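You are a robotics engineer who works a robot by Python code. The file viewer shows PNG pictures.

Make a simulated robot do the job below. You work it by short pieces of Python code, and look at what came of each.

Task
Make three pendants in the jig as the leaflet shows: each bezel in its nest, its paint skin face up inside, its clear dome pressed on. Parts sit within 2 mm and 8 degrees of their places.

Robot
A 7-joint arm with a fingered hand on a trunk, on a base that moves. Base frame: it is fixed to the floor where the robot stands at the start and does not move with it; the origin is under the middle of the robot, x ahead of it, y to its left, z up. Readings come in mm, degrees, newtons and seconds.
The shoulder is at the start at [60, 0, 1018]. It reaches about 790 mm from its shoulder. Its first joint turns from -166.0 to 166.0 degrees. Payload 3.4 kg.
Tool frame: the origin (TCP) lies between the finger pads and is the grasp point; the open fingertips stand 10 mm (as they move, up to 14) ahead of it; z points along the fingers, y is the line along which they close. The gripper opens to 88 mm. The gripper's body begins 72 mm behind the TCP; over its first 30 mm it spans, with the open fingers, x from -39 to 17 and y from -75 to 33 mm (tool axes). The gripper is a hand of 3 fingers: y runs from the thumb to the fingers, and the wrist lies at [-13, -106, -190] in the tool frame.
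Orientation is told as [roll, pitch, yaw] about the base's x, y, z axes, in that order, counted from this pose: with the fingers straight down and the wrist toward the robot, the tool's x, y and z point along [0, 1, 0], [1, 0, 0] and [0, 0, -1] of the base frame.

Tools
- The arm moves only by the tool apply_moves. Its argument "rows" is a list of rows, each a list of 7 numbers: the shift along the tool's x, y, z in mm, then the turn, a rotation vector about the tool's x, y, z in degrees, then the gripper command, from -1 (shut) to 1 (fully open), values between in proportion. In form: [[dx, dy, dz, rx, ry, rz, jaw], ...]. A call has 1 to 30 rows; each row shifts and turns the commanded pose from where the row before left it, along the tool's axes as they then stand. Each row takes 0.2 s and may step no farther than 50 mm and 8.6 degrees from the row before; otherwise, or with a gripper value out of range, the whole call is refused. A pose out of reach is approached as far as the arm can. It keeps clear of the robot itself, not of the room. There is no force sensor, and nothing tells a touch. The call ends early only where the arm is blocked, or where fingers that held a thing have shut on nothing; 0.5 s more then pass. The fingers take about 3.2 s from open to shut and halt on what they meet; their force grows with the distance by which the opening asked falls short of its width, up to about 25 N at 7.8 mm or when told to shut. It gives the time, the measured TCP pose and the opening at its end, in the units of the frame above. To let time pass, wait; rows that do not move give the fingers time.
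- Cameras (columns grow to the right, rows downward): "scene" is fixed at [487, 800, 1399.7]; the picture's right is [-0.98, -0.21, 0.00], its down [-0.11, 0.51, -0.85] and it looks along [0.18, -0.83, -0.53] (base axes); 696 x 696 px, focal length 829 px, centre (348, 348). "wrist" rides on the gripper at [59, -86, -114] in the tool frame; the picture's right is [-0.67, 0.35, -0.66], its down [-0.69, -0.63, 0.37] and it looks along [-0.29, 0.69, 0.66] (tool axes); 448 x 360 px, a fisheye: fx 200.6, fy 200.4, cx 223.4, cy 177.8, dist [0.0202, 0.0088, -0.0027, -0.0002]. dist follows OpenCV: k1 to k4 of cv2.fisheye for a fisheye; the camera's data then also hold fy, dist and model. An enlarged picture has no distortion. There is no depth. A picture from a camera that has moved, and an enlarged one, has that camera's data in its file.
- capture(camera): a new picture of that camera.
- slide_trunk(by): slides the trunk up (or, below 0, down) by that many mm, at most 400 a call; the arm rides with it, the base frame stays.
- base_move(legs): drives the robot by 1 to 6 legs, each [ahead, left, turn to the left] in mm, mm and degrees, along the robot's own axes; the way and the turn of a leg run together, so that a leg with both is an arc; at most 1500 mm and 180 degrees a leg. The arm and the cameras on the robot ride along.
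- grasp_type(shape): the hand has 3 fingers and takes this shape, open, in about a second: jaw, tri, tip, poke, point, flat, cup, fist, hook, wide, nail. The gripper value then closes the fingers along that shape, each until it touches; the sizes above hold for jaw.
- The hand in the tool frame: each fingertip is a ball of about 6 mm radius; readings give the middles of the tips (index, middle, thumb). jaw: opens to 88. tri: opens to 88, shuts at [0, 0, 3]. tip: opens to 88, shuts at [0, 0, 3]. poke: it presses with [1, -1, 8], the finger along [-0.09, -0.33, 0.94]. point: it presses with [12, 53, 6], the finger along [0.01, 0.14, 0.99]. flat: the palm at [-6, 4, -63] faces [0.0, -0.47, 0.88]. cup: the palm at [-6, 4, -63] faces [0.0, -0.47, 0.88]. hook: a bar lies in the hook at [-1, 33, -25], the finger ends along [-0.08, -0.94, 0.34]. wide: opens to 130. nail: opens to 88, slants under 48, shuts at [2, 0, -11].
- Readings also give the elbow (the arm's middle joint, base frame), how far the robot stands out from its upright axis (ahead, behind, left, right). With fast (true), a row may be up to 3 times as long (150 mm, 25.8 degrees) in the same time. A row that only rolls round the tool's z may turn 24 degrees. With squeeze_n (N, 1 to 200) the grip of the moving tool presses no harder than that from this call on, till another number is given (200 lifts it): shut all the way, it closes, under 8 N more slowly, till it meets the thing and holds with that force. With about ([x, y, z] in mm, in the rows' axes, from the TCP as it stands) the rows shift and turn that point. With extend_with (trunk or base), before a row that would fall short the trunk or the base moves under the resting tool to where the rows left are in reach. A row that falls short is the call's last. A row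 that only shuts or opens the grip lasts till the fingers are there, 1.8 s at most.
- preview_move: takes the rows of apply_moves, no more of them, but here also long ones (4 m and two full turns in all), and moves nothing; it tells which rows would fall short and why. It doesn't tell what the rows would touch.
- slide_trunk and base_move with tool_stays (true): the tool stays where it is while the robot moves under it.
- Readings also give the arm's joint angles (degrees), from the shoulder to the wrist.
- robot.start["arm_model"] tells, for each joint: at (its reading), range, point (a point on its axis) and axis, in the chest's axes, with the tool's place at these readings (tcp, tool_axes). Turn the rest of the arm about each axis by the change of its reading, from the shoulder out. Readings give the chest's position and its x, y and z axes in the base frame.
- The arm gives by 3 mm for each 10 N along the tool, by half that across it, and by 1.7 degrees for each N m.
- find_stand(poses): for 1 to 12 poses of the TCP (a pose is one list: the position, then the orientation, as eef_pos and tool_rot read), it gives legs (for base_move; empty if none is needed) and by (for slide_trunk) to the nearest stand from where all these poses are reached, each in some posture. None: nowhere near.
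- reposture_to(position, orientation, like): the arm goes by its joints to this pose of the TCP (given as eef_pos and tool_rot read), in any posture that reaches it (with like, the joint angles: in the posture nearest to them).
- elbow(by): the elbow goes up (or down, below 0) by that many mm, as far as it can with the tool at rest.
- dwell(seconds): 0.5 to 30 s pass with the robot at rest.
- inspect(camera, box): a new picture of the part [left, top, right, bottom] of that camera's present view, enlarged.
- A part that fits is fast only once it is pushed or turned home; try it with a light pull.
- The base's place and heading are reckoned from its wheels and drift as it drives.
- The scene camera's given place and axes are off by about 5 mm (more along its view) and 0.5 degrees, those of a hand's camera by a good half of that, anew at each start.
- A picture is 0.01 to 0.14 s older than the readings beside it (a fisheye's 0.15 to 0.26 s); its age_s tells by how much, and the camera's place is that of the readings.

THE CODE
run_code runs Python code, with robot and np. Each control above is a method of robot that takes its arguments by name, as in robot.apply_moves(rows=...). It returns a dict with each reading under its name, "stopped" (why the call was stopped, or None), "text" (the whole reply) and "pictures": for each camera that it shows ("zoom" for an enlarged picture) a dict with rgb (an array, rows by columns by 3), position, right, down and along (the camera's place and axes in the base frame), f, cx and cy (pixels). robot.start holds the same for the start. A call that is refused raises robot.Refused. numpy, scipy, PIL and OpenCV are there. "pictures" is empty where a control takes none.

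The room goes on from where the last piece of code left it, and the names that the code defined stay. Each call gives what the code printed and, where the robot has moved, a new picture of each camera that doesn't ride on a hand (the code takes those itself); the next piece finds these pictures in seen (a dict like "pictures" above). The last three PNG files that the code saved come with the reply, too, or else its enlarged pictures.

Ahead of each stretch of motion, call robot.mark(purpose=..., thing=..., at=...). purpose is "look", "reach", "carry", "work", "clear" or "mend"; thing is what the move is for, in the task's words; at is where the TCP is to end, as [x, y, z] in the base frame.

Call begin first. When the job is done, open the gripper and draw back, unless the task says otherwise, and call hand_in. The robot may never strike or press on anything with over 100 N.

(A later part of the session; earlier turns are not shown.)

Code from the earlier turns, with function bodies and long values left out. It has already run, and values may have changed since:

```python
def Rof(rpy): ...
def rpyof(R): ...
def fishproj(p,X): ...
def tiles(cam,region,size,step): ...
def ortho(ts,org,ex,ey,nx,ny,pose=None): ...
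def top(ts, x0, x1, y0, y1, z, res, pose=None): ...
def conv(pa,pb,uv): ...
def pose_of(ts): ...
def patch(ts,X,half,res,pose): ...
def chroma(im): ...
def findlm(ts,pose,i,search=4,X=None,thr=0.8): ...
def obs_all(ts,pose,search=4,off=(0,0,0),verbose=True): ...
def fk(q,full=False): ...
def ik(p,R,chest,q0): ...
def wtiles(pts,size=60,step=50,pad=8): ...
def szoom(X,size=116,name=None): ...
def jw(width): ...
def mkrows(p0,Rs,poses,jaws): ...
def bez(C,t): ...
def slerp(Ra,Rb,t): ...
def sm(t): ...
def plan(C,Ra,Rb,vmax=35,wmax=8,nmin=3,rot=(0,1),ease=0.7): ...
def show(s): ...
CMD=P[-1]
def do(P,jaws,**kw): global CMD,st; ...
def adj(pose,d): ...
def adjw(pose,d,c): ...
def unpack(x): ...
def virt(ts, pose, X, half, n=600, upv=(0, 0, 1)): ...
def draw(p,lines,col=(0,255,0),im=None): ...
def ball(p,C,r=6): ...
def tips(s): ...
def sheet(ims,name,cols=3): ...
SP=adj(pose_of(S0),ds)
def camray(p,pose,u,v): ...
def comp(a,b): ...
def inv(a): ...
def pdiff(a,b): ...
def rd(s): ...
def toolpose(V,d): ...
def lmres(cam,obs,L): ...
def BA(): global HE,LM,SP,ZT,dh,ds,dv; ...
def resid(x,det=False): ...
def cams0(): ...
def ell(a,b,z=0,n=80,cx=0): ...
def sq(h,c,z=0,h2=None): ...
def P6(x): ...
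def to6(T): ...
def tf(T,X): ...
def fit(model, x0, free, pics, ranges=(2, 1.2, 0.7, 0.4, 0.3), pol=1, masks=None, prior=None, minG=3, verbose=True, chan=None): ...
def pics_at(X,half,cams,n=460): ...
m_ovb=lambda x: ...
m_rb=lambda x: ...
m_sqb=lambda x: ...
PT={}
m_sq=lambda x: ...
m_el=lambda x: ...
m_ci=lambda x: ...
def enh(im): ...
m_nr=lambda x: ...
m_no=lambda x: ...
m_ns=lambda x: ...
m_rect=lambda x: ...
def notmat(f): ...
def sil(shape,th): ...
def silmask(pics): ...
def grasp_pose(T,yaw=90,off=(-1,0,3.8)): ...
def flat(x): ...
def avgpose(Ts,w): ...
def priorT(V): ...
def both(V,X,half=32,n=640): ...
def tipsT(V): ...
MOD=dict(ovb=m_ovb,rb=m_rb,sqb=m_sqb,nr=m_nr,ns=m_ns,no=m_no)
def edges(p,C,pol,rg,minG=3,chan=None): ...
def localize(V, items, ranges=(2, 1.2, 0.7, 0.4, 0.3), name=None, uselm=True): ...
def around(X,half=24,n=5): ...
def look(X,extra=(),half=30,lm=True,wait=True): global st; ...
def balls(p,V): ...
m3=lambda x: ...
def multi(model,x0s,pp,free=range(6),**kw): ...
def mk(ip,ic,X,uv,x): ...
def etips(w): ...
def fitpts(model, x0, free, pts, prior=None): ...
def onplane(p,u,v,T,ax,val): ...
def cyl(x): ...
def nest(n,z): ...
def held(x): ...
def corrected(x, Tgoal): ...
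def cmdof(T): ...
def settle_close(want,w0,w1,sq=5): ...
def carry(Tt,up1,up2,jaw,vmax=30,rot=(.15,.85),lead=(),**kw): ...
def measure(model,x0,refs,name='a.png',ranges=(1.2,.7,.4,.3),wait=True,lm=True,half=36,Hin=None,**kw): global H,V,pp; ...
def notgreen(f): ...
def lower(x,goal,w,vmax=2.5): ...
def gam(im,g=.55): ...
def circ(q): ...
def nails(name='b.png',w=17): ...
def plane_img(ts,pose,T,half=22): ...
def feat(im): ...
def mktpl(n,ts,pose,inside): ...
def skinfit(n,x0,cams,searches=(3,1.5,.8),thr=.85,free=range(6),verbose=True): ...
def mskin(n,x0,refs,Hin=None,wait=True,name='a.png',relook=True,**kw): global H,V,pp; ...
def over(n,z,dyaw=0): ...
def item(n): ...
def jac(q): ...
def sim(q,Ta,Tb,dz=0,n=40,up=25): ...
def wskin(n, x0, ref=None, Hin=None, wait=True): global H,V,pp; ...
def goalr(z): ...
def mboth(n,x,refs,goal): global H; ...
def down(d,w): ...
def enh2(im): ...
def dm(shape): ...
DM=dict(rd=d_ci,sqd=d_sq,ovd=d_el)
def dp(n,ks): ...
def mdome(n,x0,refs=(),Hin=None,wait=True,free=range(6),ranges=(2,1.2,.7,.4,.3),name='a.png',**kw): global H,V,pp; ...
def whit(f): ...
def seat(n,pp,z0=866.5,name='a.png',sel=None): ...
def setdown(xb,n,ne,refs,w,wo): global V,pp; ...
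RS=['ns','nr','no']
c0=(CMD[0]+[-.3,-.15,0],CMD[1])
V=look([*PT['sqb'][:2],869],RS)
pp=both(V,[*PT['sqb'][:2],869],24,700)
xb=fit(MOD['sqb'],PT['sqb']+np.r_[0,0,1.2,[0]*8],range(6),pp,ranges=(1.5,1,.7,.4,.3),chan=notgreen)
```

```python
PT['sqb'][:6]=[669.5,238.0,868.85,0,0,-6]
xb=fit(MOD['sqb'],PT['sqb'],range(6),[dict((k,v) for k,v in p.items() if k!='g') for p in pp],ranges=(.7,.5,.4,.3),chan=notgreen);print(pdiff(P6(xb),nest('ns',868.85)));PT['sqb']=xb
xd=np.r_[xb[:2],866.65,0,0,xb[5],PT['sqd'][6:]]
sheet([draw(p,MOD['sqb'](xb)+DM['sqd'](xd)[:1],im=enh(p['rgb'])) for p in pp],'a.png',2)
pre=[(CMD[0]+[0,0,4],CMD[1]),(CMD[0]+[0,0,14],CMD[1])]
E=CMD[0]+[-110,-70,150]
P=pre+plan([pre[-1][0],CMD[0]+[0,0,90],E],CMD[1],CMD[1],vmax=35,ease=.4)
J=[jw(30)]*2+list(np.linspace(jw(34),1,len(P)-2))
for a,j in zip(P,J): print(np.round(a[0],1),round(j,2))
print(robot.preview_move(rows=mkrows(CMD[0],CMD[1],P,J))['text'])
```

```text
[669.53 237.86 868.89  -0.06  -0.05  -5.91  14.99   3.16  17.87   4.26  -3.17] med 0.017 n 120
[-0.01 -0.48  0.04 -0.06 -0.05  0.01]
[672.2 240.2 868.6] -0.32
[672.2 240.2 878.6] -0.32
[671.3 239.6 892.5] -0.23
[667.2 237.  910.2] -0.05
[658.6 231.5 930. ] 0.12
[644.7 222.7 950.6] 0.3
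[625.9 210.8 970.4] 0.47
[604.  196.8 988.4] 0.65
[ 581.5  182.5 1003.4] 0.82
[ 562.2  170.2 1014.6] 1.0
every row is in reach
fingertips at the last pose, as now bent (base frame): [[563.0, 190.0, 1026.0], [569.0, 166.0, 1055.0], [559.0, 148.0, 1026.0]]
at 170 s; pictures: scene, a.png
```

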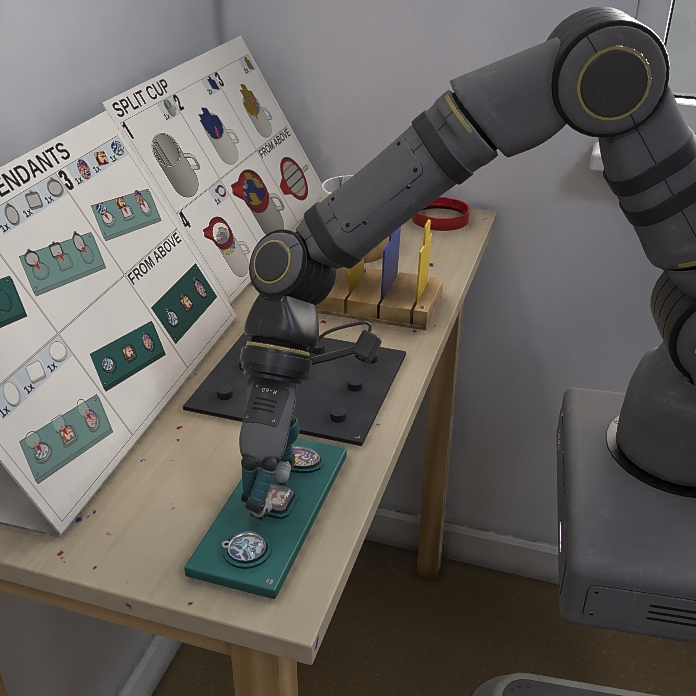

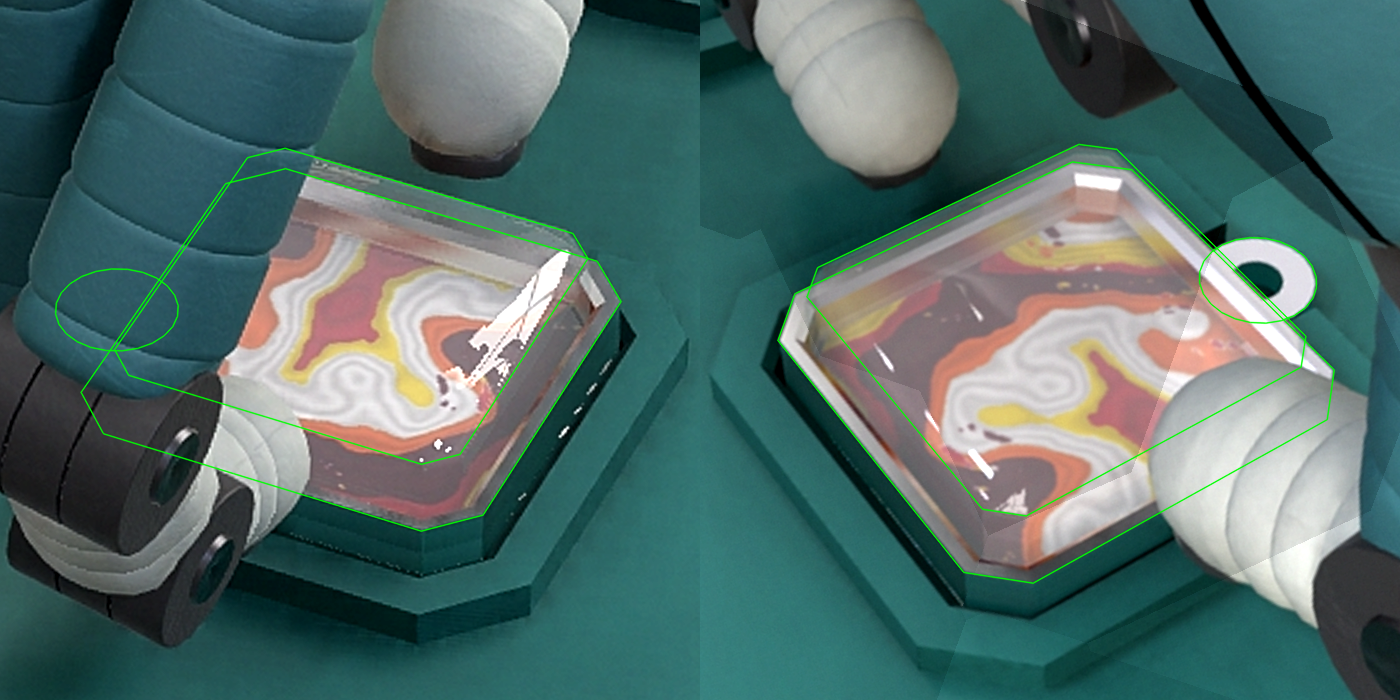

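```python
robot.mark(purpose='clear',thing='pendants',at=E.tolist())
do(P,J,squeeze_n=200)
ims=[];tl=[]
for b,n,ne in (('rb','rd','nr'),('sqb','sqd','ns'),('ovb','ovd','no')):
    X=[*PT[ne][:2],869];t=szoom(np.array(X));tl.append(t);q=virt([t],SP,X,32,500)
    x0=PT[b].copy();x0[2:5]=[868.85,0,0]
    xb=fit(MOD[b],x0,[0,1,5],[q],ranges=(.7,.5,.4,.3),chan=notgreen);print(b,'err',pdiff(P6(xb),nest(ne,868.85)))
    xd=np.r_[xb[:2],866.65,0,0,xb[5],PT[n][6:]]
    ims.append((q['rgb'],draw(q,MOD[b](xb)+DM[n](xd)[:1],im=enh(q['rgb']))))
sheet([enh(a) for a,_ in ims]+[b for _,b in ims],'a.png',3)
from PIL import Image
z1=robot.inspect(camera='scene',box=[0,120,260,500])['pictures']['zoom']['rgb'];Image.fromarray(z1).save('b.png')
z2=robot.inspect(camera='scene',box=[175,420,360,605])['pictures']['zoom']['rgb'];Image.fromarray(z2).save('c.png')
```

```text
{'stopped': None, 'time': 172.6, 'eef_pos': [562.1, 169.8, 1015.7], 'tool_rot': [-0.3, 1.1, 84.4], 'width': 76.2, 'fingertips': [[0.1, 49.1, 2.2], [-6.0, -2.3, -40.2], [0.1, -50.1, 1.1]], 'joint angles': [-0.7, -12.3, -1.9, 121.8, 37.7, 71.3, -98.2]}
cmd [ 562.19  170.2  1014.58] [-0.25  0.87 84.52]
[676.25 303.17 868.85   0.     0.    -4.76  16.85  17.    19.78   4.27  -3.17] med 0.037 n 96
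rb err [0.05 0.24 0.   0.   0.   1.16]
[669.52 237.84 868.85   0.     0.    -5.94  14.99   3.16  17.87   4.26  -3.17] med 0.016 n 93
sqb err [-0.02 -0.49  0.    0.    0.   -0.02]
[662.95 173.89 868.85   0.     0.    -4.33  21.86  14.39  24.79   4.26  -3.18] med 0.033 n 96
ovb err [0.1  0.12 0.   0.   0.   1.59]
at 174 s; pictures: scene, a.png, b.png, c.png
```

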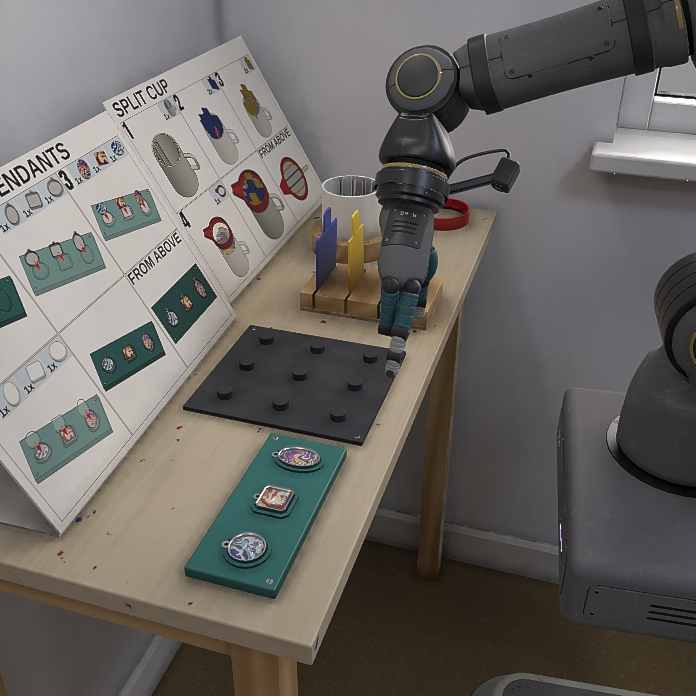

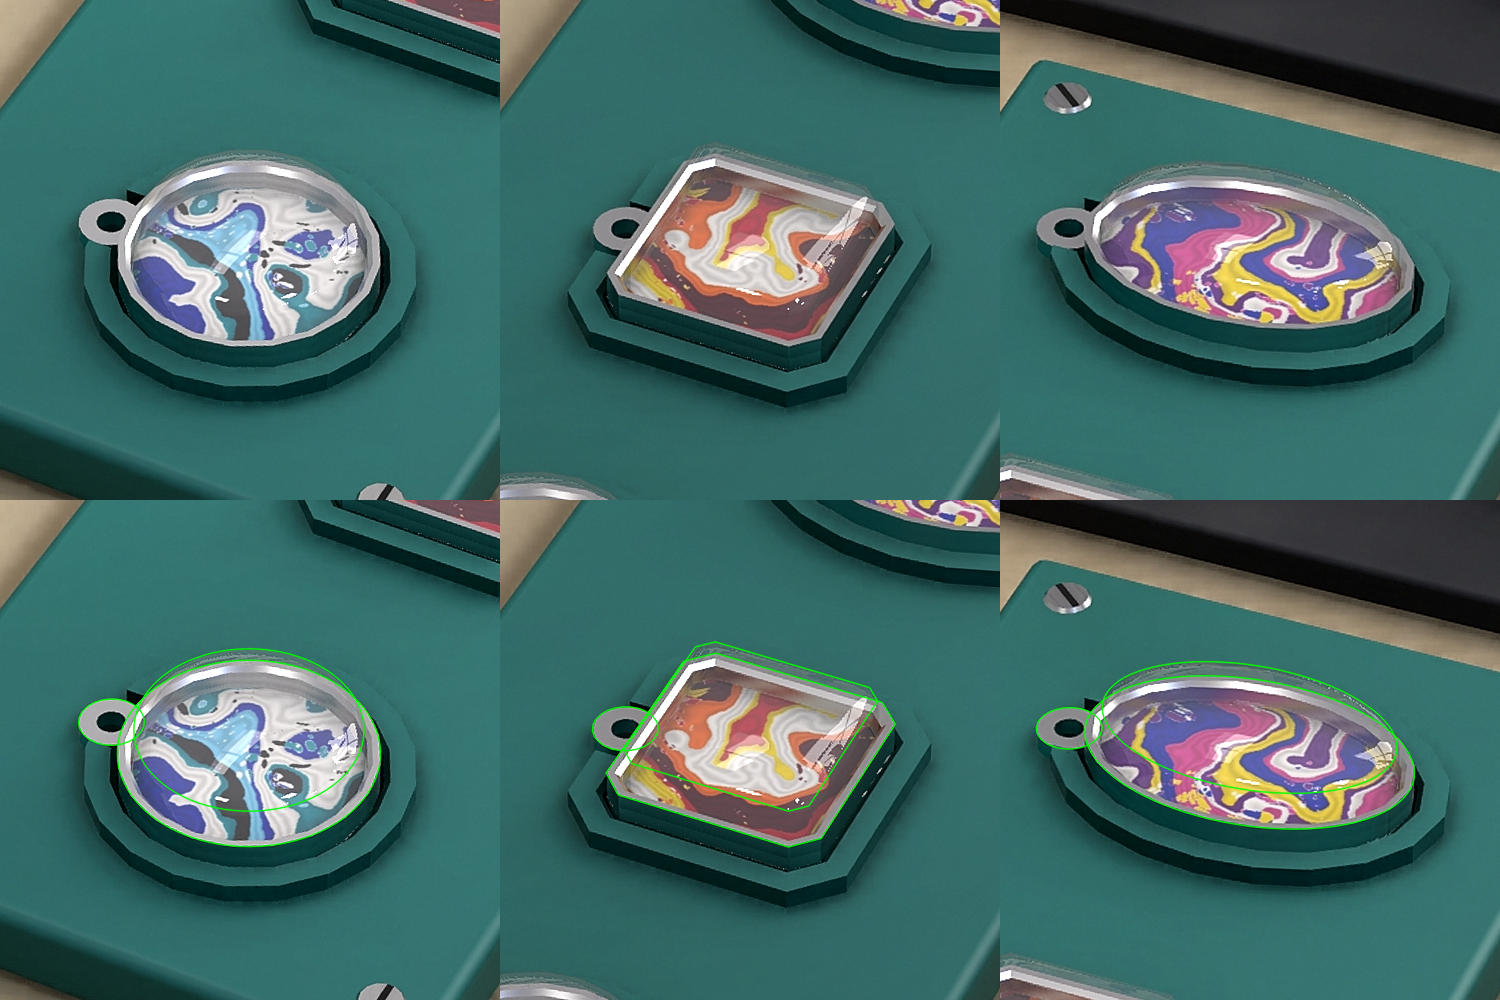

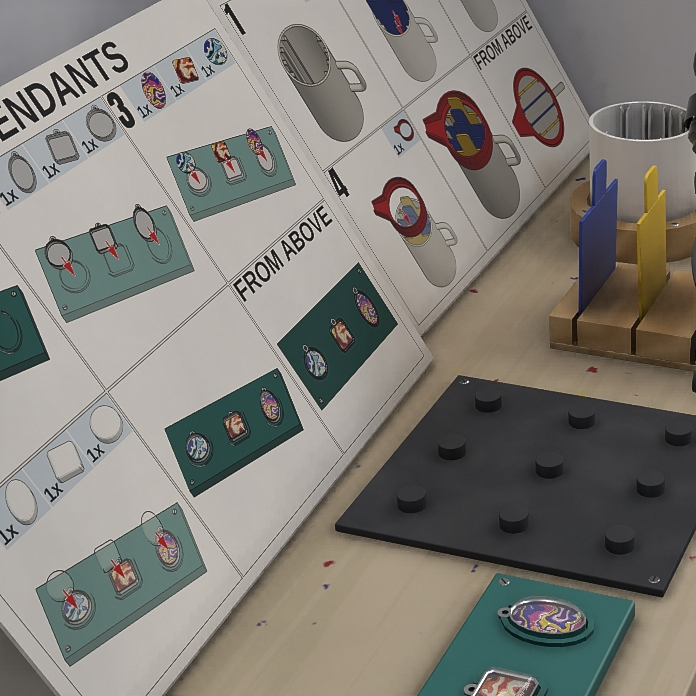

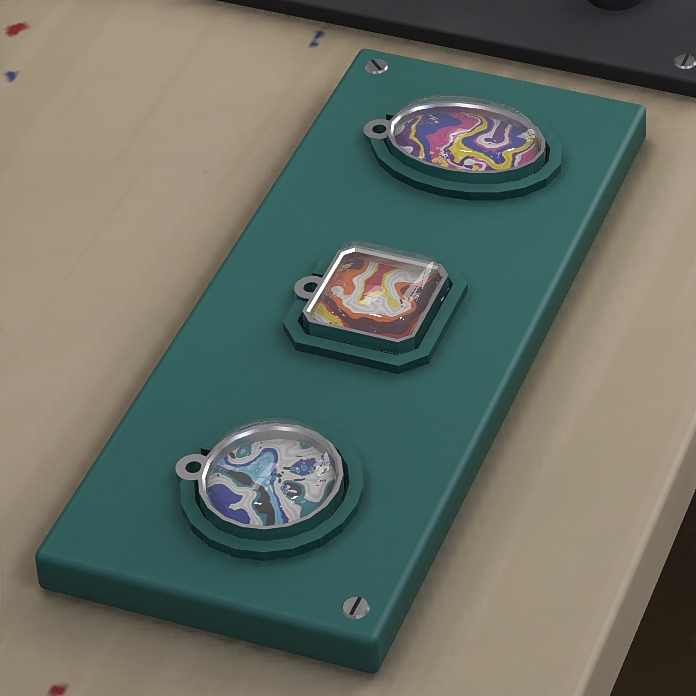

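Request:
hand_in()

```text
Handed in.
```

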